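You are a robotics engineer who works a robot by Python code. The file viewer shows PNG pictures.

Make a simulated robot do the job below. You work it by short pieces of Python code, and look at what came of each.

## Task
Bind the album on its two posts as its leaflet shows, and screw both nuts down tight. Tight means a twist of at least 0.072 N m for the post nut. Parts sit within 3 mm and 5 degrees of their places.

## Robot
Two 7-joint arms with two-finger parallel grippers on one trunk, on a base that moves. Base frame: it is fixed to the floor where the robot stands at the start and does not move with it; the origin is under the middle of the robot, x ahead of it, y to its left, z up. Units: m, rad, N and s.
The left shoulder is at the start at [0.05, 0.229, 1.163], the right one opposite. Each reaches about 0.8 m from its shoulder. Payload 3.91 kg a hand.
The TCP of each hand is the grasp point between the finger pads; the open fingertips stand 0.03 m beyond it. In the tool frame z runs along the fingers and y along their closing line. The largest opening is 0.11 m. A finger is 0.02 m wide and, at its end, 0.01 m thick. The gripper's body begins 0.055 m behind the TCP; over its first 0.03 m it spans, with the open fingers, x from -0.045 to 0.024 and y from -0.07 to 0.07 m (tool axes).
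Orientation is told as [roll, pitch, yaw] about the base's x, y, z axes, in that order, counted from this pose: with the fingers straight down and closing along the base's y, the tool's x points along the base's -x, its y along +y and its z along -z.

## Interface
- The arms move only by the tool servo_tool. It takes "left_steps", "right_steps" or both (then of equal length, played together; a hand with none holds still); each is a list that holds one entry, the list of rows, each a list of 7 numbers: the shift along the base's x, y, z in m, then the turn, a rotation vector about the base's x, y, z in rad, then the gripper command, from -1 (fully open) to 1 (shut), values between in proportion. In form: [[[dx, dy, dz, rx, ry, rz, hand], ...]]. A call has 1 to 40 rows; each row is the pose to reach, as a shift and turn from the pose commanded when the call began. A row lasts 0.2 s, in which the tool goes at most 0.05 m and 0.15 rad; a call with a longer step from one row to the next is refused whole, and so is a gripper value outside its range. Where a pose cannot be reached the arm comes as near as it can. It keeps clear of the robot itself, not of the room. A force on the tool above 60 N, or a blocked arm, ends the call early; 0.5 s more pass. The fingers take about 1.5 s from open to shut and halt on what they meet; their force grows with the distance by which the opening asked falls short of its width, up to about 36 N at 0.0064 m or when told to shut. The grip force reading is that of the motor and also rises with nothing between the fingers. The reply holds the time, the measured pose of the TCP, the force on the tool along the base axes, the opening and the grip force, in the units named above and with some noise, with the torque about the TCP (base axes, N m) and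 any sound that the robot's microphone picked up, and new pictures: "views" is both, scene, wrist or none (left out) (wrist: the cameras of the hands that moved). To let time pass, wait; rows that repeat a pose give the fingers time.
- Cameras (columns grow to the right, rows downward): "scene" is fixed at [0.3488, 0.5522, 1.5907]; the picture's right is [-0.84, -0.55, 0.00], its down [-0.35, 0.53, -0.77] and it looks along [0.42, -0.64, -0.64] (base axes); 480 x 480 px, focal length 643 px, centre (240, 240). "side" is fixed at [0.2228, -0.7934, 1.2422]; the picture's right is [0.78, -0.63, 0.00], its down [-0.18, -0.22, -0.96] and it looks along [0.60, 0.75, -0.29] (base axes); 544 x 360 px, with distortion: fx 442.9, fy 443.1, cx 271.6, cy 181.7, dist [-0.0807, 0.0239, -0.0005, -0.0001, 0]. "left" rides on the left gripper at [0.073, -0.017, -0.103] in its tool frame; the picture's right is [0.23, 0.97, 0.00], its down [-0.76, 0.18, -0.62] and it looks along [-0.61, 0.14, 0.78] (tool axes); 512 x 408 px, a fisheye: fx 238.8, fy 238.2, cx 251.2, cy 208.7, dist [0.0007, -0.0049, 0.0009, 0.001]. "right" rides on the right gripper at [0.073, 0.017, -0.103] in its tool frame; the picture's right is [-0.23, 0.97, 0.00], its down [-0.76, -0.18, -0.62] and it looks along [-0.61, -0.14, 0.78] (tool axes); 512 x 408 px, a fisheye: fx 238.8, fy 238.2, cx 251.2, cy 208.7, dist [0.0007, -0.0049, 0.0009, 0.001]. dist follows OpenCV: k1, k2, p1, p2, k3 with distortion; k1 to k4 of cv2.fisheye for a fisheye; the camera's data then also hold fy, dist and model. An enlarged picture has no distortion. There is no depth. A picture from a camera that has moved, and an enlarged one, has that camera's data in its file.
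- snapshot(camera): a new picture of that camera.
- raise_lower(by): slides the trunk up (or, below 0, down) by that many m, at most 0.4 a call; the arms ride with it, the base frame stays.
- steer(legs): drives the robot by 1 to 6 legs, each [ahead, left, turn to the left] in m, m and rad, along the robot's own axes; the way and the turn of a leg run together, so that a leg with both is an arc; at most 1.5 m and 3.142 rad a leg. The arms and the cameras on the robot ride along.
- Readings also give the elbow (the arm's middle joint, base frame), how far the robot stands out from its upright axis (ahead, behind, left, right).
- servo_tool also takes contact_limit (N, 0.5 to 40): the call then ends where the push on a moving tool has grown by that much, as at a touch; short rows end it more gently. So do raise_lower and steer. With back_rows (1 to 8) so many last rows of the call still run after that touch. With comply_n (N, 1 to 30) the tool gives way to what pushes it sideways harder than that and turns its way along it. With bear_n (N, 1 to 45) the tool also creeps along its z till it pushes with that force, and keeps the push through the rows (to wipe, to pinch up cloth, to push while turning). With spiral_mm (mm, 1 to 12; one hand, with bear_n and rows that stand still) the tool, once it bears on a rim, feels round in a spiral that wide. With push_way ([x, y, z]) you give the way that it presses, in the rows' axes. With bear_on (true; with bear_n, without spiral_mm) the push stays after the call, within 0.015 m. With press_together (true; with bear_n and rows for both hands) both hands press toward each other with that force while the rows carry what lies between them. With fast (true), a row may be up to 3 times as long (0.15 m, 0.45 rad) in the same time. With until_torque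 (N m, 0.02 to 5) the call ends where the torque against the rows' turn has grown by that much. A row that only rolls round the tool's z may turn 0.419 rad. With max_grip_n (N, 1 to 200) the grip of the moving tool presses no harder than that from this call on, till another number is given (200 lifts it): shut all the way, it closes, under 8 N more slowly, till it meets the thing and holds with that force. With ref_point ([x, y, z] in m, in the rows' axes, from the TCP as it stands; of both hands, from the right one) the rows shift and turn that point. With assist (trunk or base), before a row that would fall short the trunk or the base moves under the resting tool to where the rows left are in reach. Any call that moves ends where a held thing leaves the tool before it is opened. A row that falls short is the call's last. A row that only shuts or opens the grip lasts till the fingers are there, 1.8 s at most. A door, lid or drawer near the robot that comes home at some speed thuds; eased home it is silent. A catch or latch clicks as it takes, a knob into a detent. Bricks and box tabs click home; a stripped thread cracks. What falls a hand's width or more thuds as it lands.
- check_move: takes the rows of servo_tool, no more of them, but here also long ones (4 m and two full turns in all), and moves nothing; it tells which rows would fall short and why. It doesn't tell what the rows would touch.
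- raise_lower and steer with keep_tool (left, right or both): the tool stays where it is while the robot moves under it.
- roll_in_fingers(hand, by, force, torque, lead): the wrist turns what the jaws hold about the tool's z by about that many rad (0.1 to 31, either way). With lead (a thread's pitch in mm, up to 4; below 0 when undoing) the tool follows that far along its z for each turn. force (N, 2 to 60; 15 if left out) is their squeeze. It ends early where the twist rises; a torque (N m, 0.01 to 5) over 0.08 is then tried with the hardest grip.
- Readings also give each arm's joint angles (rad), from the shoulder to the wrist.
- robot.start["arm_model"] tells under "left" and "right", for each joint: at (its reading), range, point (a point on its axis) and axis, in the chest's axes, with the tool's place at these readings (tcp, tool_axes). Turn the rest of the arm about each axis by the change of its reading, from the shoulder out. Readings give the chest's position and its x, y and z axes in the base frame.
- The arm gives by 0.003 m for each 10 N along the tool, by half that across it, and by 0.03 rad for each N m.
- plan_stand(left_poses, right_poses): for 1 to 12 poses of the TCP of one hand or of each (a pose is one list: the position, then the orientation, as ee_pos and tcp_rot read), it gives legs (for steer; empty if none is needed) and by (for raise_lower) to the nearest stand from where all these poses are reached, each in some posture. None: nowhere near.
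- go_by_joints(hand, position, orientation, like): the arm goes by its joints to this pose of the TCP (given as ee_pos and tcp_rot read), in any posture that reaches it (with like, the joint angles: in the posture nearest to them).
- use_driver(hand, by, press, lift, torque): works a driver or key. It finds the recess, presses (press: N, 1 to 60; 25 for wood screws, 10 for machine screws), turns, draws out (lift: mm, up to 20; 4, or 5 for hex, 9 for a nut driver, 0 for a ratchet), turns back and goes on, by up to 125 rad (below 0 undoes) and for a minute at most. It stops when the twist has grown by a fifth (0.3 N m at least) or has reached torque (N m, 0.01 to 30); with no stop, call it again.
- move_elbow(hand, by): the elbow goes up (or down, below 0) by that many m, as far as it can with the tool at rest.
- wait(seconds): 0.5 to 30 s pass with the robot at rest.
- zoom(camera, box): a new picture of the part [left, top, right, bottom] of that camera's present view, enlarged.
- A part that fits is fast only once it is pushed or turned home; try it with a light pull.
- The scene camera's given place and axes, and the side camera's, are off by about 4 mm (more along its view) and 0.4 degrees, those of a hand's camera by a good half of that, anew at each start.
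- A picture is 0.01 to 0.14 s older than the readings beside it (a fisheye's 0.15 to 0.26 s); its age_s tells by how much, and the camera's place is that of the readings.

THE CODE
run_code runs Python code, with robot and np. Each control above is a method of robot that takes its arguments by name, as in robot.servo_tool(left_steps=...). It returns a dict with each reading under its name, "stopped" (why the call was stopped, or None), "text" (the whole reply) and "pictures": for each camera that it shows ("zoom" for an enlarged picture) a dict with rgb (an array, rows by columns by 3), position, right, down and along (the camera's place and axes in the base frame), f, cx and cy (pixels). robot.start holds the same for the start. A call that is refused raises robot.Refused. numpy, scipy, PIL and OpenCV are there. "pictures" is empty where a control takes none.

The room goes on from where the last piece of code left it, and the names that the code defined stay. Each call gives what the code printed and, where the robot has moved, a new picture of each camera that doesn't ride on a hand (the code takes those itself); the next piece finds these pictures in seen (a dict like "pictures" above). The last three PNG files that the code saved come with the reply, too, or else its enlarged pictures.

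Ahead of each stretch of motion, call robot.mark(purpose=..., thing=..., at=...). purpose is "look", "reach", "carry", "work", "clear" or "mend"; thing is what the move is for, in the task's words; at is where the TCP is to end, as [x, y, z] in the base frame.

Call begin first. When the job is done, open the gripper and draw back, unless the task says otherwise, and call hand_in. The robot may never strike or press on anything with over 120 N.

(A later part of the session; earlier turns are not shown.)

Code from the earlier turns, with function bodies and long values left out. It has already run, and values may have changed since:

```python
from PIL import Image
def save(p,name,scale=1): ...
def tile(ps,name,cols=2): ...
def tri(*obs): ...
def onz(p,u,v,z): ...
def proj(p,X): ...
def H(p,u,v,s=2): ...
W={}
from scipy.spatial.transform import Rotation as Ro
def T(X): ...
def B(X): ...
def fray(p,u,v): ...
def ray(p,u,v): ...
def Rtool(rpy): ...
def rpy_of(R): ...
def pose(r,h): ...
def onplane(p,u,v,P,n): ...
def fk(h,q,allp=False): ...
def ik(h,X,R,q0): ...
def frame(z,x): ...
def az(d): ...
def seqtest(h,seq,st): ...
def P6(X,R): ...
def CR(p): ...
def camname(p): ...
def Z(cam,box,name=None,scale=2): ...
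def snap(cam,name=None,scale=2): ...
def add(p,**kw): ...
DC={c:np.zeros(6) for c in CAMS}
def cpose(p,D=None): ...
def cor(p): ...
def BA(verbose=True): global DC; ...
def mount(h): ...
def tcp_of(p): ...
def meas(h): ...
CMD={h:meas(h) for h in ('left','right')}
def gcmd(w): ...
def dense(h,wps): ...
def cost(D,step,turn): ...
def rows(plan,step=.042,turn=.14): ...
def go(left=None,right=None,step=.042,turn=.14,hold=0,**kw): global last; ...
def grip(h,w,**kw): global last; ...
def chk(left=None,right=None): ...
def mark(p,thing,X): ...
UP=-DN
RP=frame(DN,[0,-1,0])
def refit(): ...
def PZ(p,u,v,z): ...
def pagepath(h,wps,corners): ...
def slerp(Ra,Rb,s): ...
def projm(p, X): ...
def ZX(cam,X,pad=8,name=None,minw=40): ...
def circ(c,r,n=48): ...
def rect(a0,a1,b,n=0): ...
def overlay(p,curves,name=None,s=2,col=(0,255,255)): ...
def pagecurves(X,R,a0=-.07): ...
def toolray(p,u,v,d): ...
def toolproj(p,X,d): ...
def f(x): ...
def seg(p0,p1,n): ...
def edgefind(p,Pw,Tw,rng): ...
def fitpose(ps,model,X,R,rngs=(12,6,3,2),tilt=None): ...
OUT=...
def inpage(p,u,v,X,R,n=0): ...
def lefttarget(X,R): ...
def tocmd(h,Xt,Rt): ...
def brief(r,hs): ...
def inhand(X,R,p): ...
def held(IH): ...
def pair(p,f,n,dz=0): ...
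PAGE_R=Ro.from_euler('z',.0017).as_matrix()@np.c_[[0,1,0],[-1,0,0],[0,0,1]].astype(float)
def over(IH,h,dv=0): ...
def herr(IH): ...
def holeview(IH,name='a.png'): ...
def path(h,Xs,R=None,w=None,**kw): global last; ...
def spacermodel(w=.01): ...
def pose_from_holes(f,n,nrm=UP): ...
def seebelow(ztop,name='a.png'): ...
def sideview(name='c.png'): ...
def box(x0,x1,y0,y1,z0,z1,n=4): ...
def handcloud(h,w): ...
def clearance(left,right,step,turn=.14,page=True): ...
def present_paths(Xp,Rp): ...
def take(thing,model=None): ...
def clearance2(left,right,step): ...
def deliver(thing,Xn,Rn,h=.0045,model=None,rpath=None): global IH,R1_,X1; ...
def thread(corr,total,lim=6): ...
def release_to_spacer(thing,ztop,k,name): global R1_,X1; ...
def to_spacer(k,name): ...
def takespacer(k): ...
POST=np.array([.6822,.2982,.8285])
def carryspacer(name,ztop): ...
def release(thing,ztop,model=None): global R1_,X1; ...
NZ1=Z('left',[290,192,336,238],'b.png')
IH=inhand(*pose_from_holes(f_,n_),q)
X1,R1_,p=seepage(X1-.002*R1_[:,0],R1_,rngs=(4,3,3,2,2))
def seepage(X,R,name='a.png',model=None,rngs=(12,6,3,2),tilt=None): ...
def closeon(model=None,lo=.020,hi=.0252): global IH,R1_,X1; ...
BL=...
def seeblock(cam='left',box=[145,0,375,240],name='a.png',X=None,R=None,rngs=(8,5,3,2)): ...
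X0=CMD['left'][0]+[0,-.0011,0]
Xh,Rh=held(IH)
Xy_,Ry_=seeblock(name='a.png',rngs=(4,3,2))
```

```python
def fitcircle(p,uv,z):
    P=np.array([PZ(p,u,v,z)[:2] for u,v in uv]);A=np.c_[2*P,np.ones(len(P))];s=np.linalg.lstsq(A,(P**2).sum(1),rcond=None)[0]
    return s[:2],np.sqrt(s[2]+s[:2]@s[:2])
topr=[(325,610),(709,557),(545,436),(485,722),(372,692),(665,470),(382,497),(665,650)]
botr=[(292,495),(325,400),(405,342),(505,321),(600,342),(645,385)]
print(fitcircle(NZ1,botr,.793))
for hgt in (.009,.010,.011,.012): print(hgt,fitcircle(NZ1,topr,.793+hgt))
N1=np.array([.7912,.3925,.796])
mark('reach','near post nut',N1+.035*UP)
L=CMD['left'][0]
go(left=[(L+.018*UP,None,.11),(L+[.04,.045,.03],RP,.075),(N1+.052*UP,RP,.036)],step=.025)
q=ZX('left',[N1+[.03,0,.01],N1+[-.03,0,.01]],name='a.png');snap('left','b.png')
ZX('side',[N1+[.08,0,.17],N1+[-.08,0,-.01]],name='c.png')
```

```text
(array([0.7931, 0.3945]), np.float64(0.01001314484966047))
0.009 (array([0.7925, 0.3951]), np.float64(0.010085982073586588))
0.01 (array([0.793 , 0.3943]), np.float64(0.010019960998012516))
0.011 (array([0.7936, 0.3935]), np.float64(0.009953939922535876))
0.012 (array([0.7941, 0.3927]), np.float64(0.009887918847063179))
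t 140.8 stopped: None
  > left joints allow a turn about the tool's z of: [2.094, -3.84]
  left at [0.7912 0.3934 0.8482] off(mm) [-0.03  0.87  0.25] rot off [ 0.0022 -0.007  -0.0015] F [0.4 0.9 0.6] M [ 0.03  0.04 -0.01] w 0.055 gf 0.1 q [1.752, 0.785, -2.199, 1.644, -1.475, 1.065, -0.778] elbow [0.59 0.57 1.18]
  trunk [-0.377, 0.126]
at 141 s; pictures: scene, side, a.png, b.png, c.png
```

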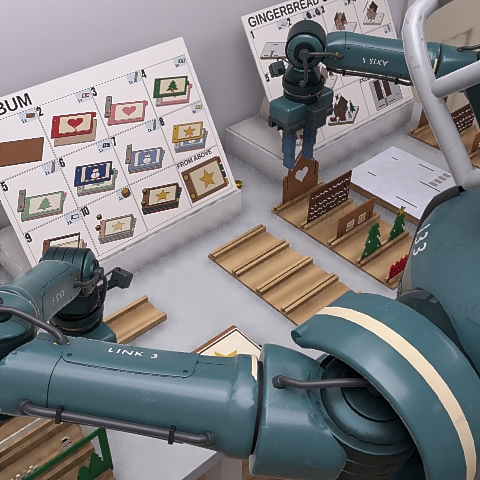

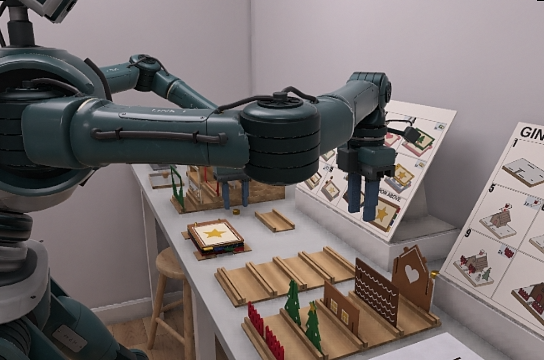

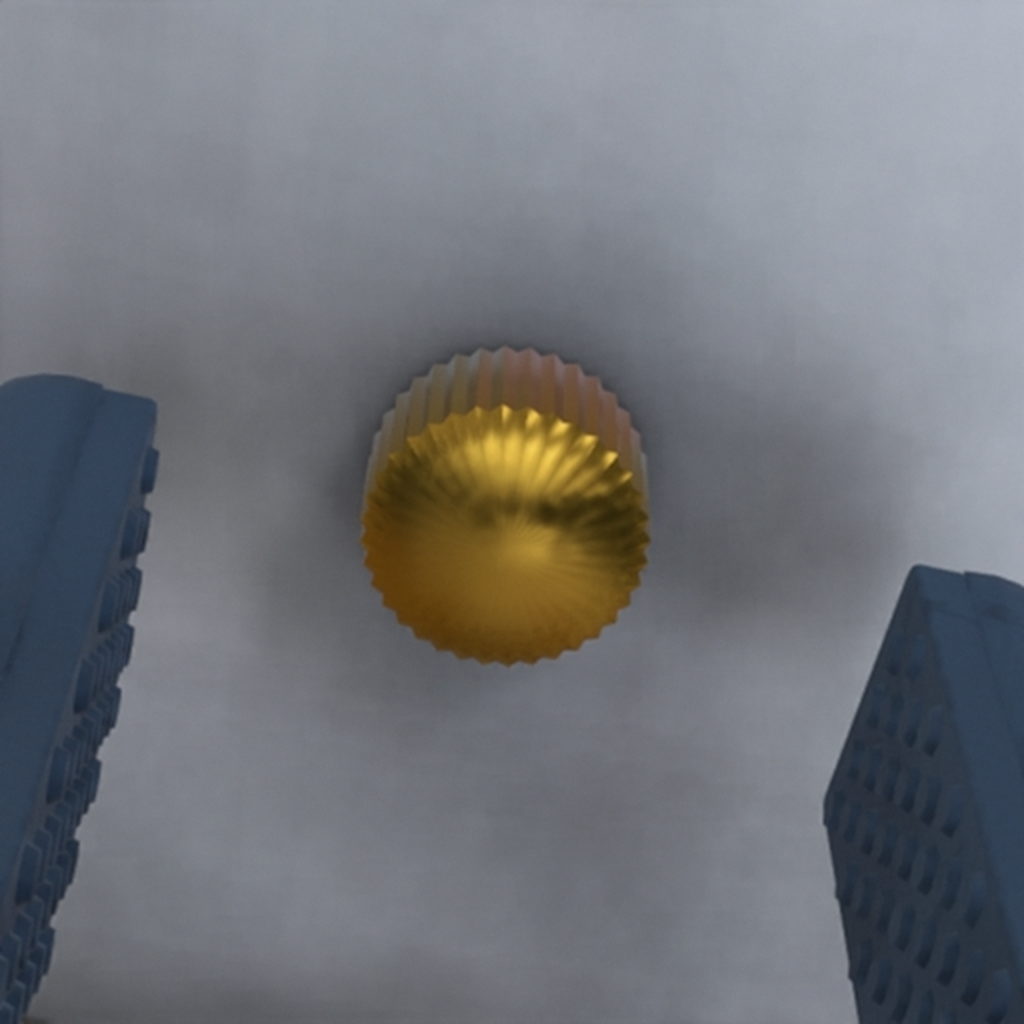

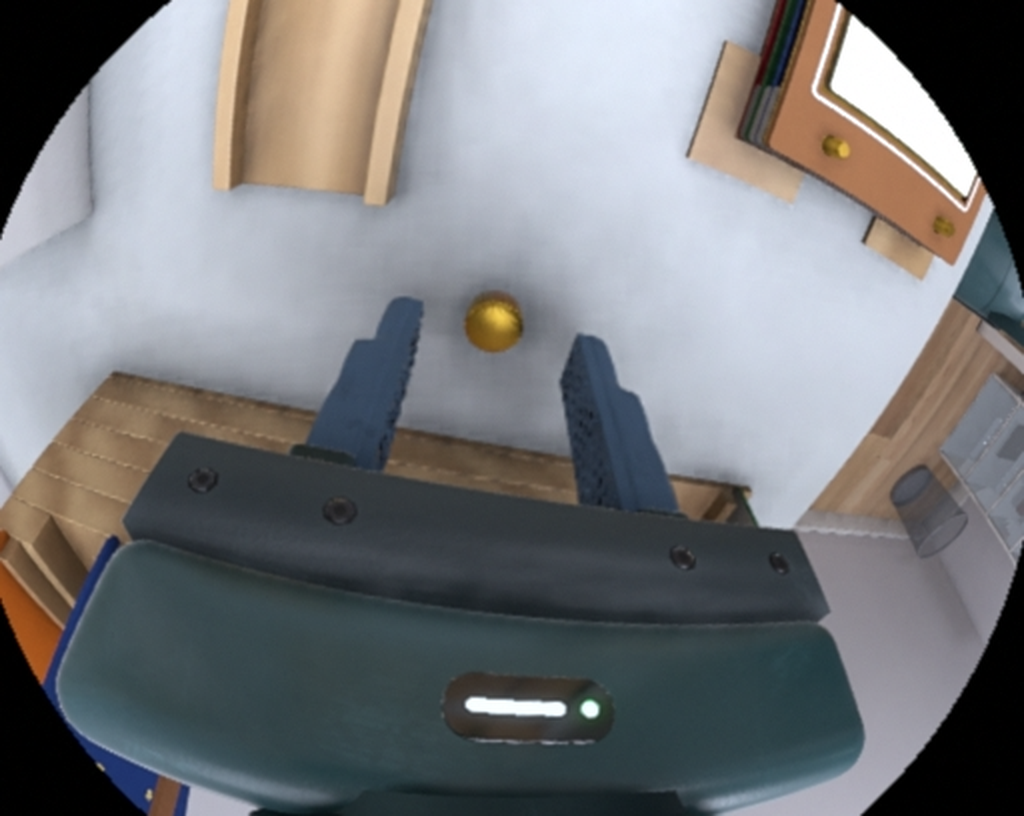

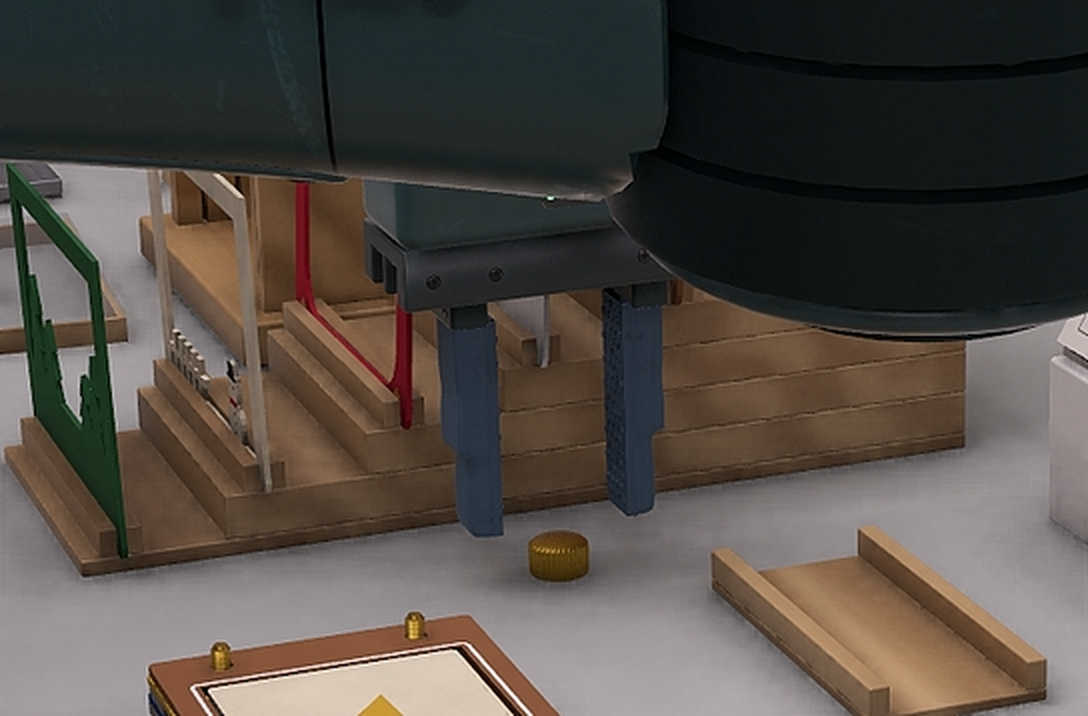

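```python
from scipy.optimize import brentq
def nutfit(p,uv):
    z=brentq(lambda z:fitcircle(p,uv,z)[1]-.01,.75,p['position'][2]-.05);return np.r_[fitcircle(p,uv,z)[0],z]
rim=nutfit(q,[(505,405),(650,540),(500,664),(361,525),(407,437),(598,437),(400,623),(600,635)]);print(rim)
p=snap('left');print(PZ(p,690,156,.799)-[.0627,.0226,0],PZ(p,112,372,.796),PZ(p,750,488,.796))
Xm,Rm=meas('left')
for u,v in[(157,401),(917,565),(823,815)]:
    o,d=toolray(q,u/2,v/2,DC['left']);print(o+d*(.03-o[2])/d[2])
```

```text
[0.7919 0.3945 0.8061]
[0.6832 0.2984 0.799 ] [0.973  0.4566 0.796 ] [0.6424 0.4552 0.796 ]
[ 0.0095 -0.0243  0.03  ]
[0.0096 0.0243 0.03  ]
[-0.0103  0.0243  0.03  ]
at 141 s; pictures: none, as the robot has not moved
```

```python
Xt,Rt=tocmd('left',rim+.0238*UP,RP)
go(left=[(Xt,Rt,.032)],step=.005,contact_limit=6)
q=ZX('left',[rim+[.022,0,0],rim+[-.022,0,0]],name='a.png')
ZX('side',[rim+[.04,0,.03],rim+[-.04,0,-.02]],name='c.png')
```

```text
t 143.1 stopped: None
  > left joints allow a turn about the tool's z of: [2.094, -3.84]
  left at [0.7897 0.3941 0.8298] off(mm) [-2.23  0.5   0.16] rot off [-0.0012 -0.0062 -0.0067] F [ 0.3 -0.   0. ] M [ 0.01 -0.01  0.01] w 0.0319 gf 0.1 q [1.667, 0.784, -2.159, 1.604, -1.508, 1.047, -0.792] elbow [0.59 0.57 1.17]
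  trunk [-0.373, 0.13]
at 143 s; pictures: scene, side, a.png, c.png
```

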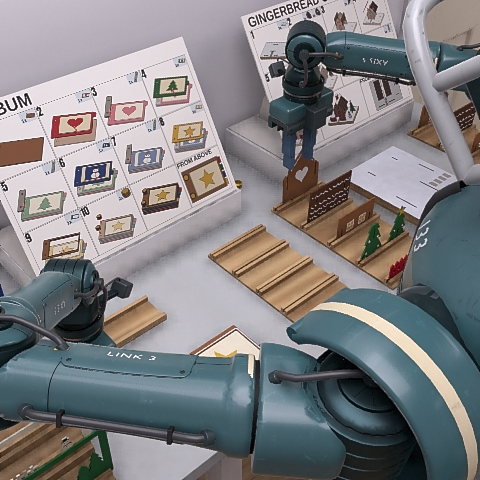

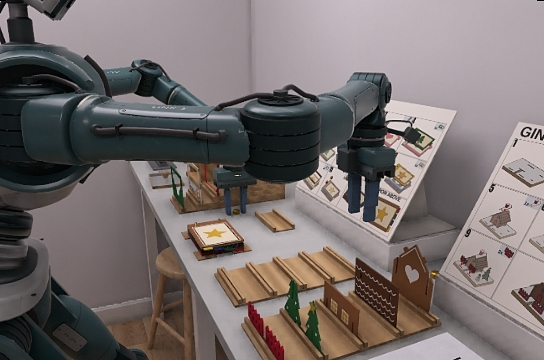

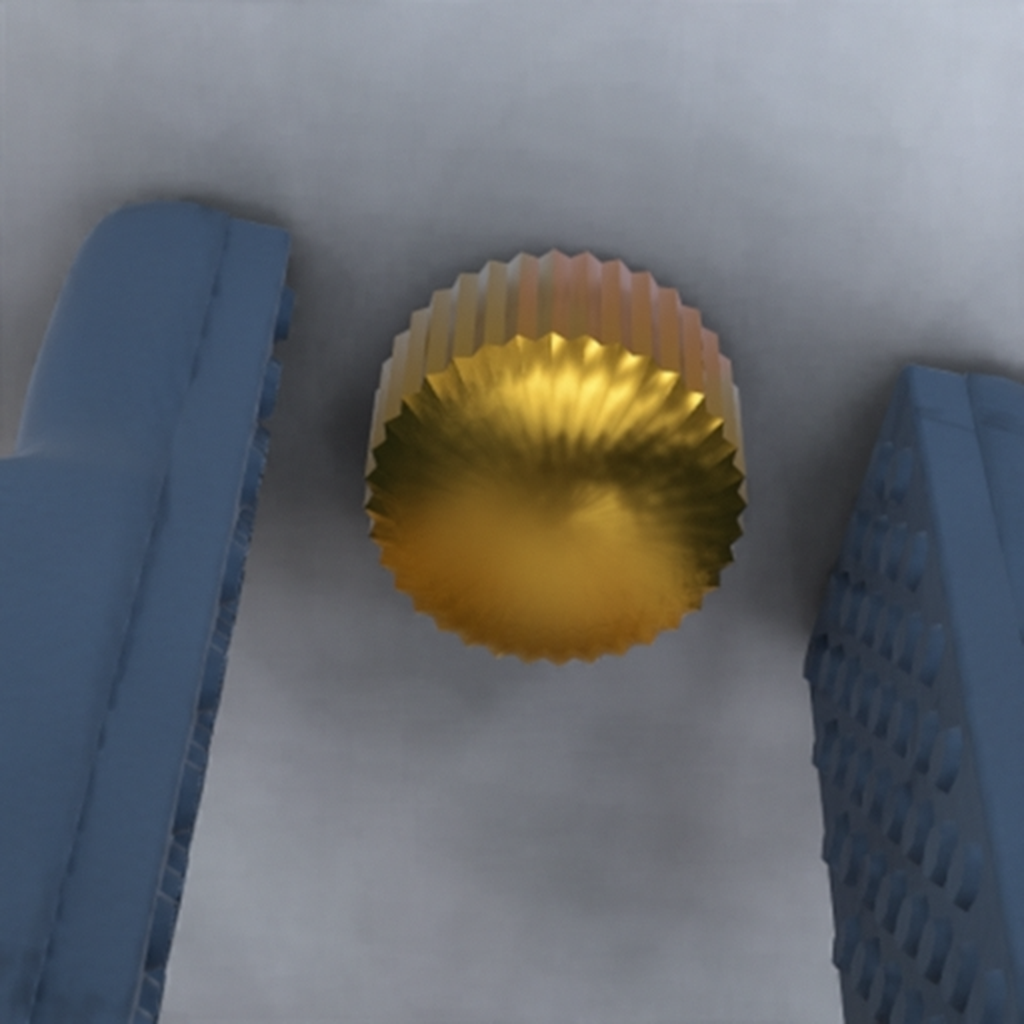

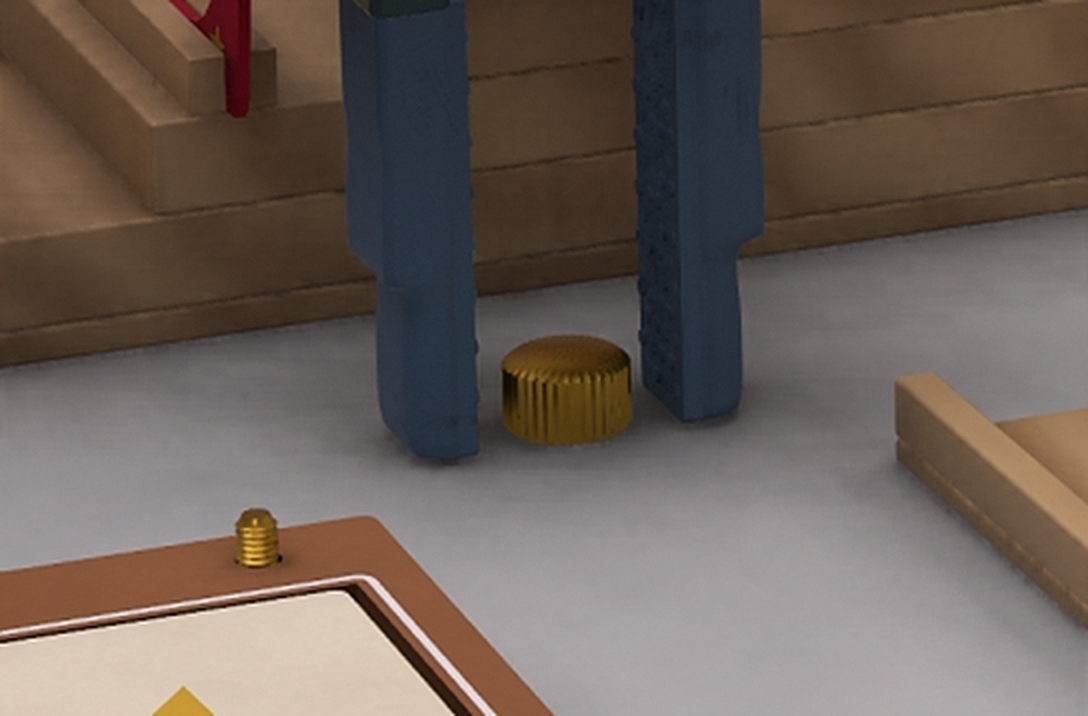

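```python
rim=nutfit(q,[(554,333),(747,500),(560,665),(365,500),(425,376),(680,374),(413,609),(700,608)]);Xm,Rm=tcp_of(q);print(rim,Rm.T@(rim-Xm))
print(fitcircle(q,[(553,249),(459,273),(395,333),(651,273),(718,333)],rim[2]-.01))
```

```text
[0.7903 0.3933 0.8066] [ 0.0007 -0.0006  0.0232]
(array([0.7902, 0.3938]), np.float64(0.010267098459878572))
at 143 s; pictures: none, as the robot has not moved
```

```python
go(left=[(CMD['left'][0]+[.0004,-.0004,.0015],None,.028)],max_grip_n=20)
grip('left',0)
q=ZX('left',[rim+[.022,0,0],rim+[-.022,0,0]],name='a.png')
ZX('side',[rim+[.04,0,.03],rim+[-.04,0,-.02]],name='c.png')
```

```text
t 143.7 stopped: None
  > left joints allow a turn about the tool's z of: [2.094, -3.84]
  left at [0.7908 0.3931 0.8306] off(mm) [-1.49 -0.13 -0.54] rot off [-0.0014 -0.0052 -0.0046] F [-0.5  0.1  0.1] M [ 0.04 -0.02  0.04] w 0.0283 gf 0.1 q [1.669, 0.782, -2.157, 1.602, -1.504, 1.052, -0.794] elbow [0.59 0.57 1.17]
  trunk [-0.378, 0.125]
t 144.7 stopped: None
  > left joints allow a turn about the tool's z of: [2.094, -3.84]
  left at [0.7909 0.3932 0.8307] off(mm) [-1.35 -0.1  -0.44] rot off [-0.0013 -0.0055 -0.0047] F [-0.3  0.1  0.5] M [-0.03  0.    0.01] w 0.0183 gf 17.1 q [1.669, 0.782, -2.157, 1.602, -1.504, 1.052, -0.794] elbow [0.59 0.57 1.17]
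  trunk [-0.378, 0.125]
at 145 s; pictures: scene, side, a.png, c.png
```

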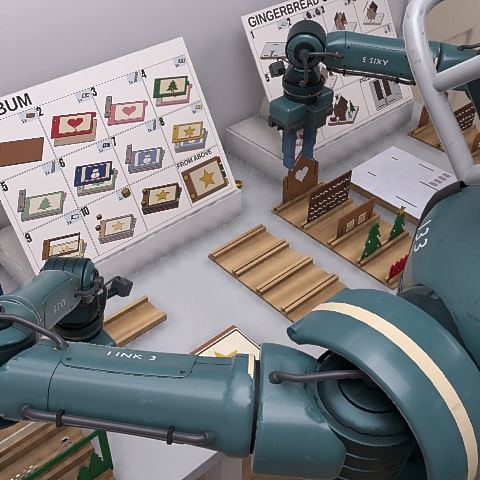

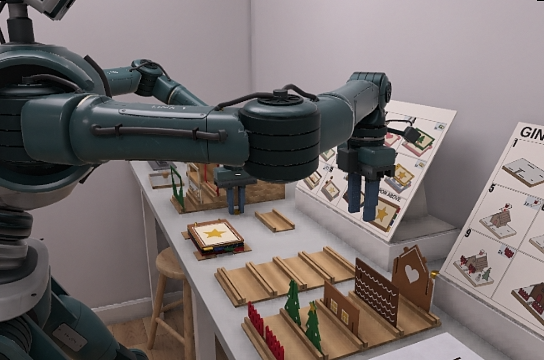

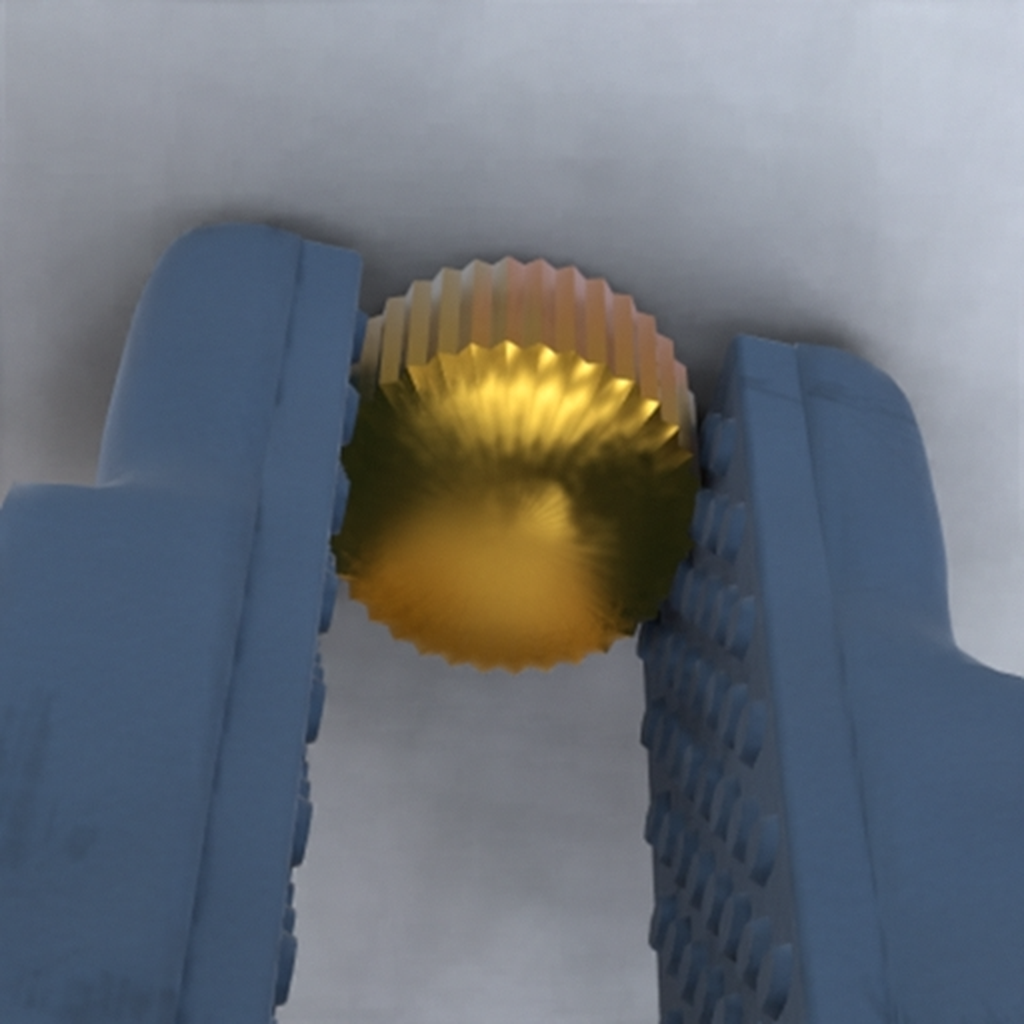

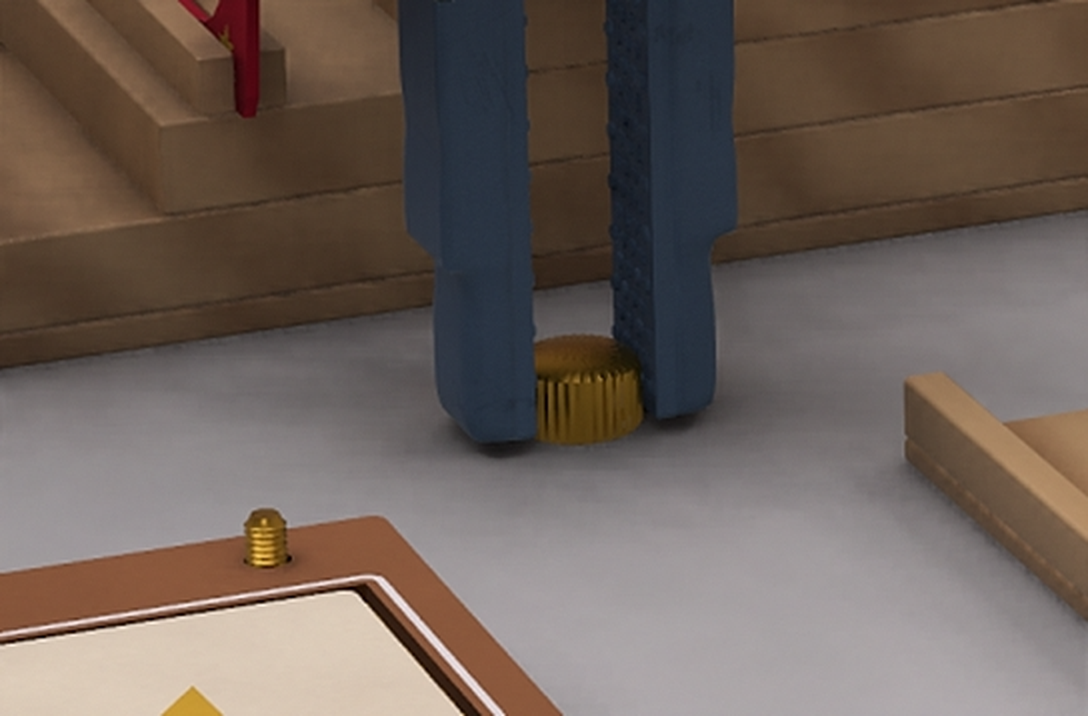

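```python
rim=nutfit(q,[(506,341),(516,673),(380,386),(635,381),(691,455),(369,618),(635,635),(351,598)]);Xm,Rm=tcp_of(q);NH=Rm.T@(rim-Xm)+[0,0,.01];print(rim,NH)
CMD['left']=(CMD['left'][0],Ro.from_rotvec([-0.001,-.004,-.002]).as_matrix()@CMD['left'][1])
PN=POST+[-.03,-.0004,0];PF=POST+[.03,-.0004,0]
Xt=PN+.003*UP-RP@NH
mark('carry','near post nut',Xt-.005*UP)
L=CMD['left'][0]
go(left=[(L+[0,-.002,.015],RP),(L+[-.04,-.03,.045],RP),(Xt+[.015,.012,.014],RP),(Xt+.005*UP,RP),(Xt,RP)],step=.025)
def nutover(h,NH,s,box,X=None):
    p=Z(h,box);X0=POST+[0,-.06,-.0097] if X is None else X
    X,R=fitpose([p],BL,X0,PAGE_R,(6,4,3,2),tilt=.002)
    overlay(p,[X+rect(-.064,.044,.038,.003)@R.T]+[X+circ([.06,k*.03,.0097],.002)@R.T for k in(-1,1)],'a.png')
    Xm,Rm=tcp_of(p);e=Xm+Rm@NH-(X+R@[.06,s*.03,.0097]);print('nut base minus post top mm',e*1e3,'tool z',Rm[:,2],'post',X+R@[.06,s*.03,.0097]);return e,p
e,p=nutover('left',NH,1,[130,0,320,200])
SV=ZX('side',[POST+[.05,0,.02],POST+[-.05,0,-.02]],name='c.png',pad=2)
q=ZX('left',[PF+[.008,0,0],PN-[.015,0,0],PN-[0,.012,.007]],name='b.png',pad=3)
```

```text
[0.7908 0.3935 0.8062] [-0.0005  0.0001  0.0345]
t 147.1 stopped: None
  > left joints allow a turn about the tool's z of: [2.793, -3.142]
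  left at [0.6515 0.2976 0.866 ] off(mm) [-0.83  0.27  0.07] rot off [-0.002  -0.0007 -0.0009] F [ 0.5  0.6 -0.6] M [-0.04 -0.01  0.02] w 0.0182 gf 17.0 q [1.763, 0.77, -2.166, 2.199, -1.735, 1.117, -0.15] elbow [0.59 0.56 1.19]
  trunk [-0.378, 0.125]
fit pts 88 inliers 88
nut base minus post top mm [-0.1454  1.1607  5.6722] tool z [ 0.0007 -0.002  -1.    ] post [0.6515 0.2968 0.8259]
at 147 s; pictures: scene, side, a.png, c.png, b.png
```

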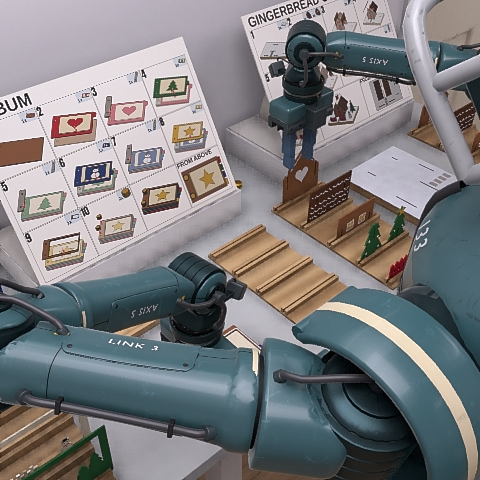

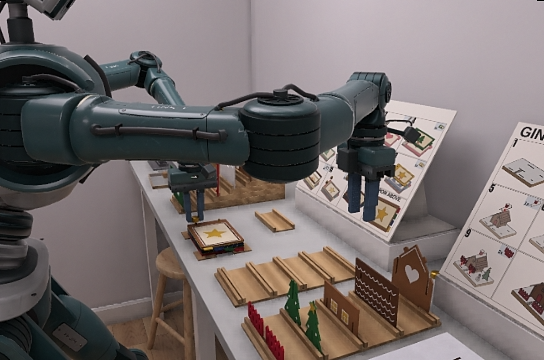

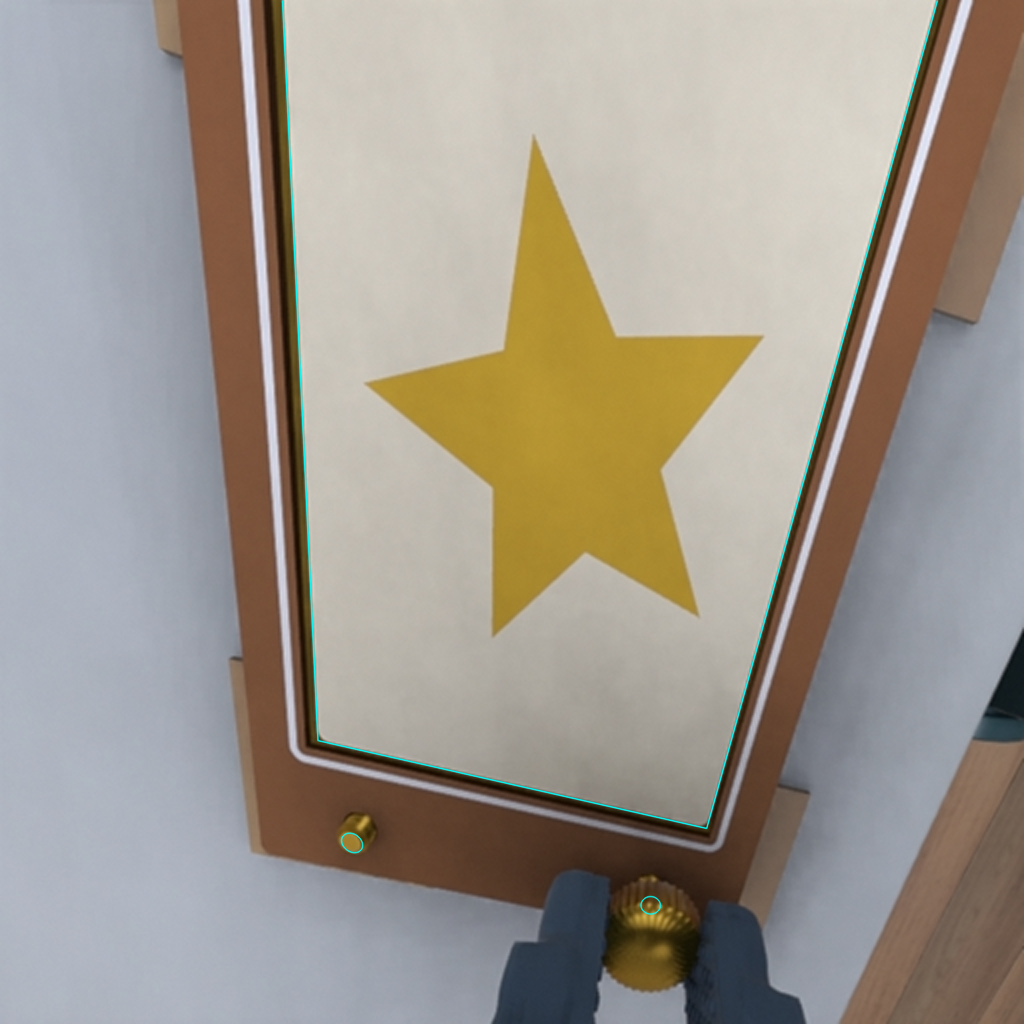

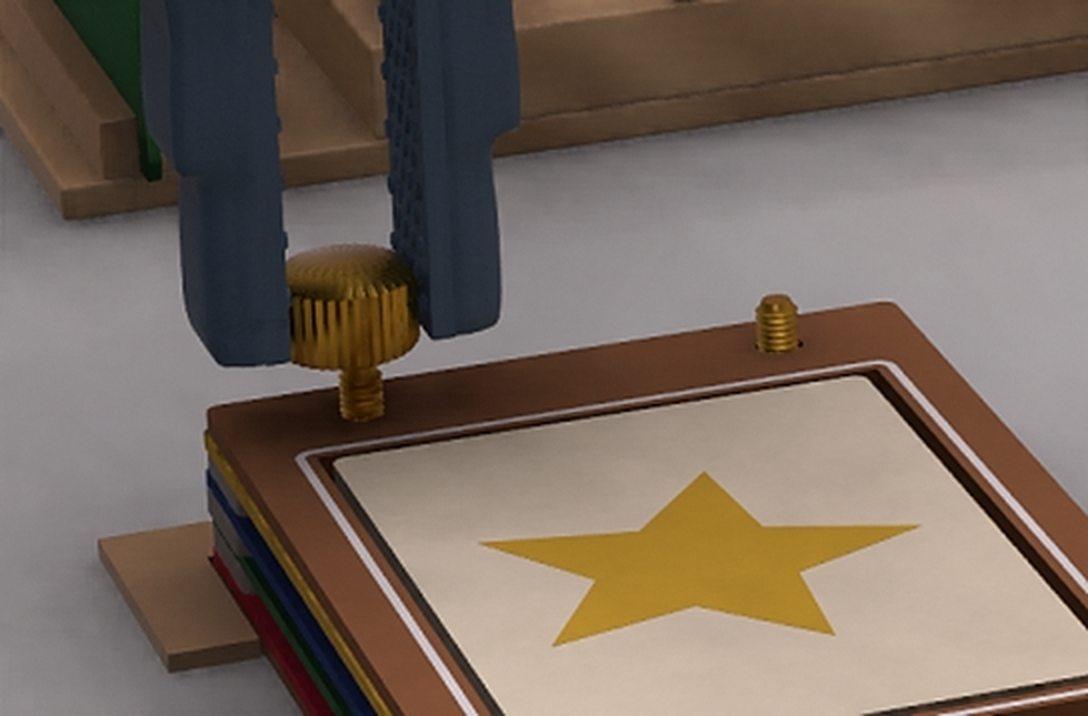

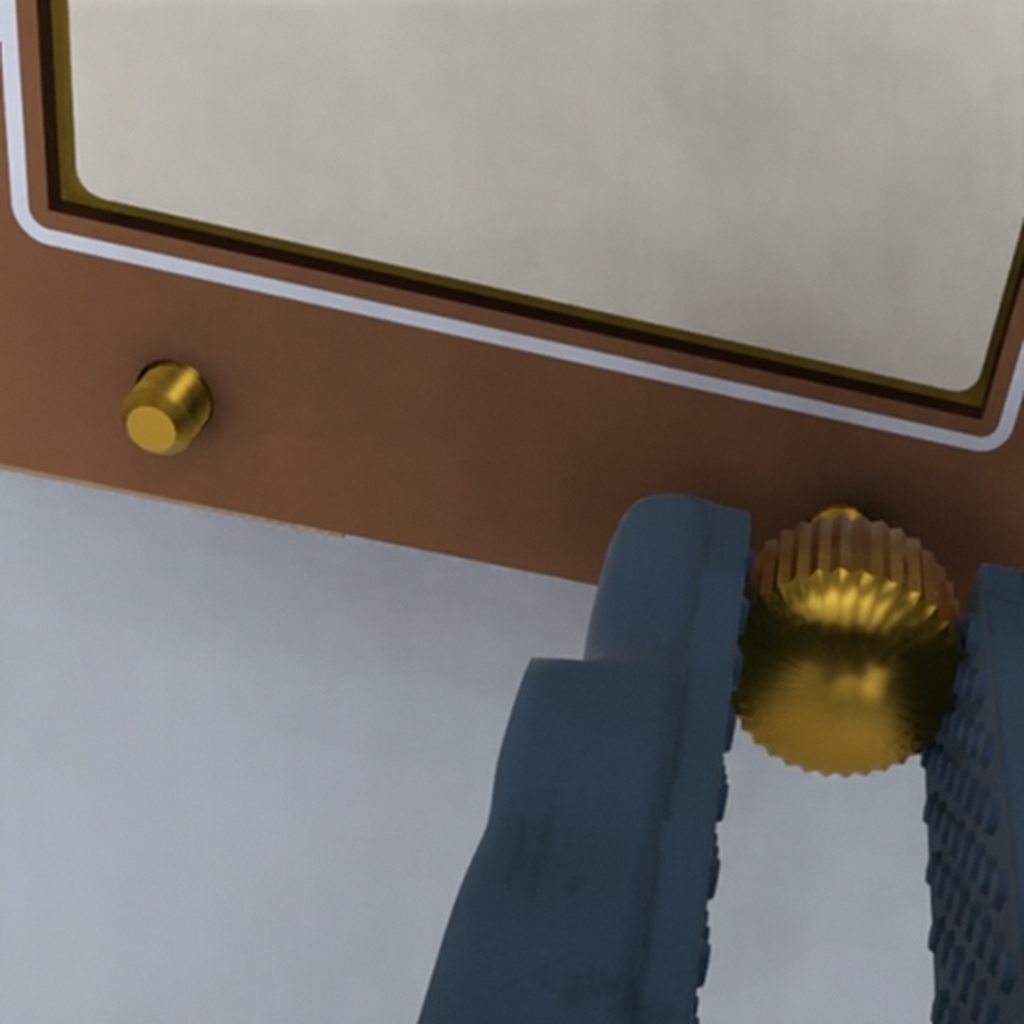

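```python
pF=T(W['postFar']);uv=projm(SV,pF)[0]*2;print(uv)
o,Rc_=cpose(SV);dist=(B(pF)-o)@Rc_[:,2]
sh=T(Rc_@np.r_[(np.array([775.5,298.5])-uv)/2/SV['f']*dist,0]);pF=pF+sh;pN=pF+[-.06,-.0001,0]
ims=[]
for ee in (e,e+[0,.001,-.002]):
    im=overlay(SV,[circ(pF,.002),circ(pN,.002),circ(pN+ee,.01),circ(pN+ee+.01*UP,.01),circ(pN-.007*UP,.003),circ(pF-.007*UP,.003)],s=6)
    ims.append(im[690:1310,800:1320])
ims.append(im[800:1150,2100:2550])
tile(ims,'a.png',3)
print(nutfit(q,[(843,569),(841,777),(763,596),(925,597),(958,640),(754,742),(921,750),(733,697)]),tcp_of(q)[0])
```

```text
[774.184  299.1419]
[0.651  0.2988 0.8401] [0.6515 0.2976 0.866 ]
at 147 s; pictures: a.png
```

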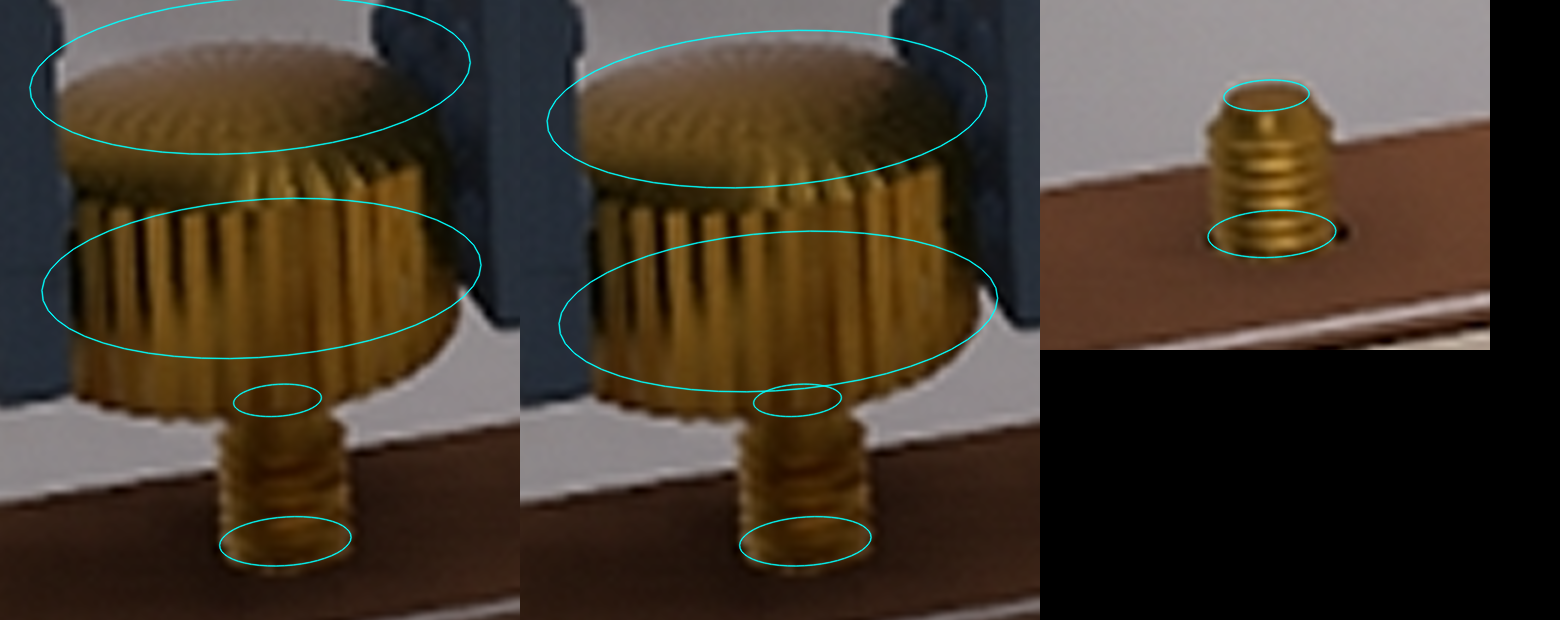

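```python
X,R=fitpose([p],BL,POST+[0,-.06,-.0097],PAGE_R,(6,4,3,2),tilt=.002);print(X,R)
X,R=fitpose([p],OUT[:3],X+.0025*UP,R,(4,3,2),tilt=.002);print('cover',X,R[:,2],X+R@[.06,.03,.007])
z=brentq(lambda z:np.linalg.norm(PZ(p,230,661,z)-PZ(p,809,793,z))-.1254,.75,.85);print('jig',PZ(p,230,661,z),PZ(p,809,793,z))
print(cpose(p)[0],tcp_of(p)[0])
ZX('right',[POST],name='a.png') if False else None
snap('right','a.png')
SV2=ZX('side',[PN+[.02,0,.02],PN+[-.02,0,-.02]],name='c.png',pad=2)
```

```text
fit pts 88 inliers 88
[0.6817 0.237  0.8161] [[-0.0032 -1.     -0.0002]
 [ 1.     -0.0032 -0.0017]
 [ 0.0017 -0.0002  1.    ]]
fit pts 91 inliers 83
cover [0.6824 0.2372 0.8183] [-0.0016 -0.0016  1.    ] [0.6522 0.2971 0.8253]
jig [0.7449 0.2778 0.7958] [0.6195 0.2763 0.7958]
[0.7018 0.0446 0.9673] [0.6515 0.2976 0.866 ]
at 147 s; pictures: a.png, c.png
```

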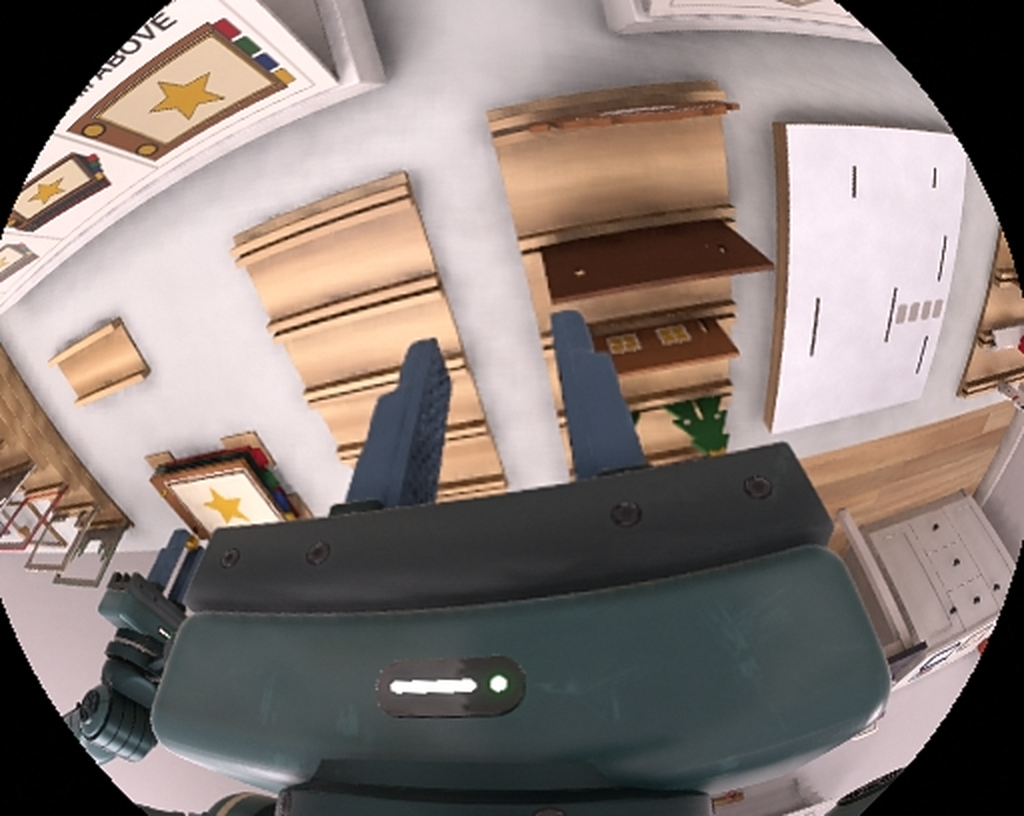

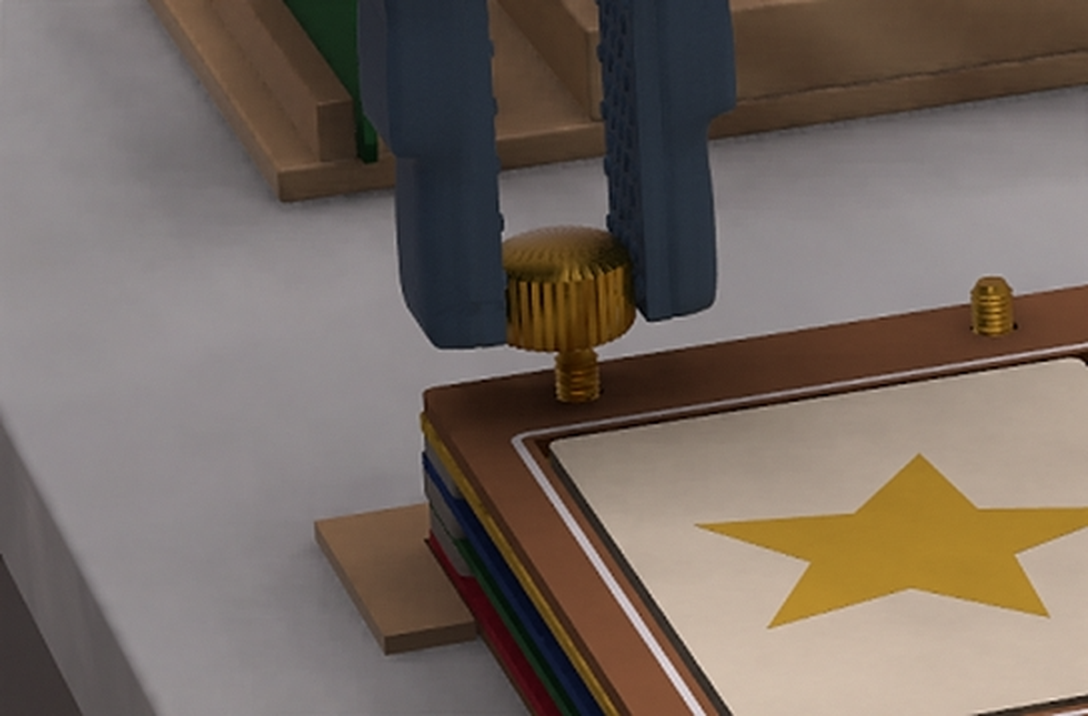

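```python
r=robot.wait(seconds=.5)
e,p=nutover('left',NH,1,[130,0,320,200])
q=ZX('left',[PF+[.008,0,0],PN-[.015,0,0],PN-[0,.012,.007]],name='b.png',pad=3);print(tcp_of(q)[0])
SV=ZX('side',[POST+[.05,0,.02],POST+[-.05,0,-.02]],pad=2)
im=overlay(SV,[circ(pN,.002),circ(pN+e,.01),circ(pN+e+.01*UP,.01),circ(pN-.007*UP,.003)],s=6);Image.fromarray(im[690:1310,800:1320]).save('c.png')
```

```text
fit pts 87 inliers 85
nut base minus post top mm [-0.952   0.2884  2.7649] tool z [ 0.0007 -0.0026 -1.    ] post [0.6525 0.2979 0.8289]
[0.6517 0.2978 0.8661]
at 148 s; pictures: scene, side, a.png, b.png, c.png
```

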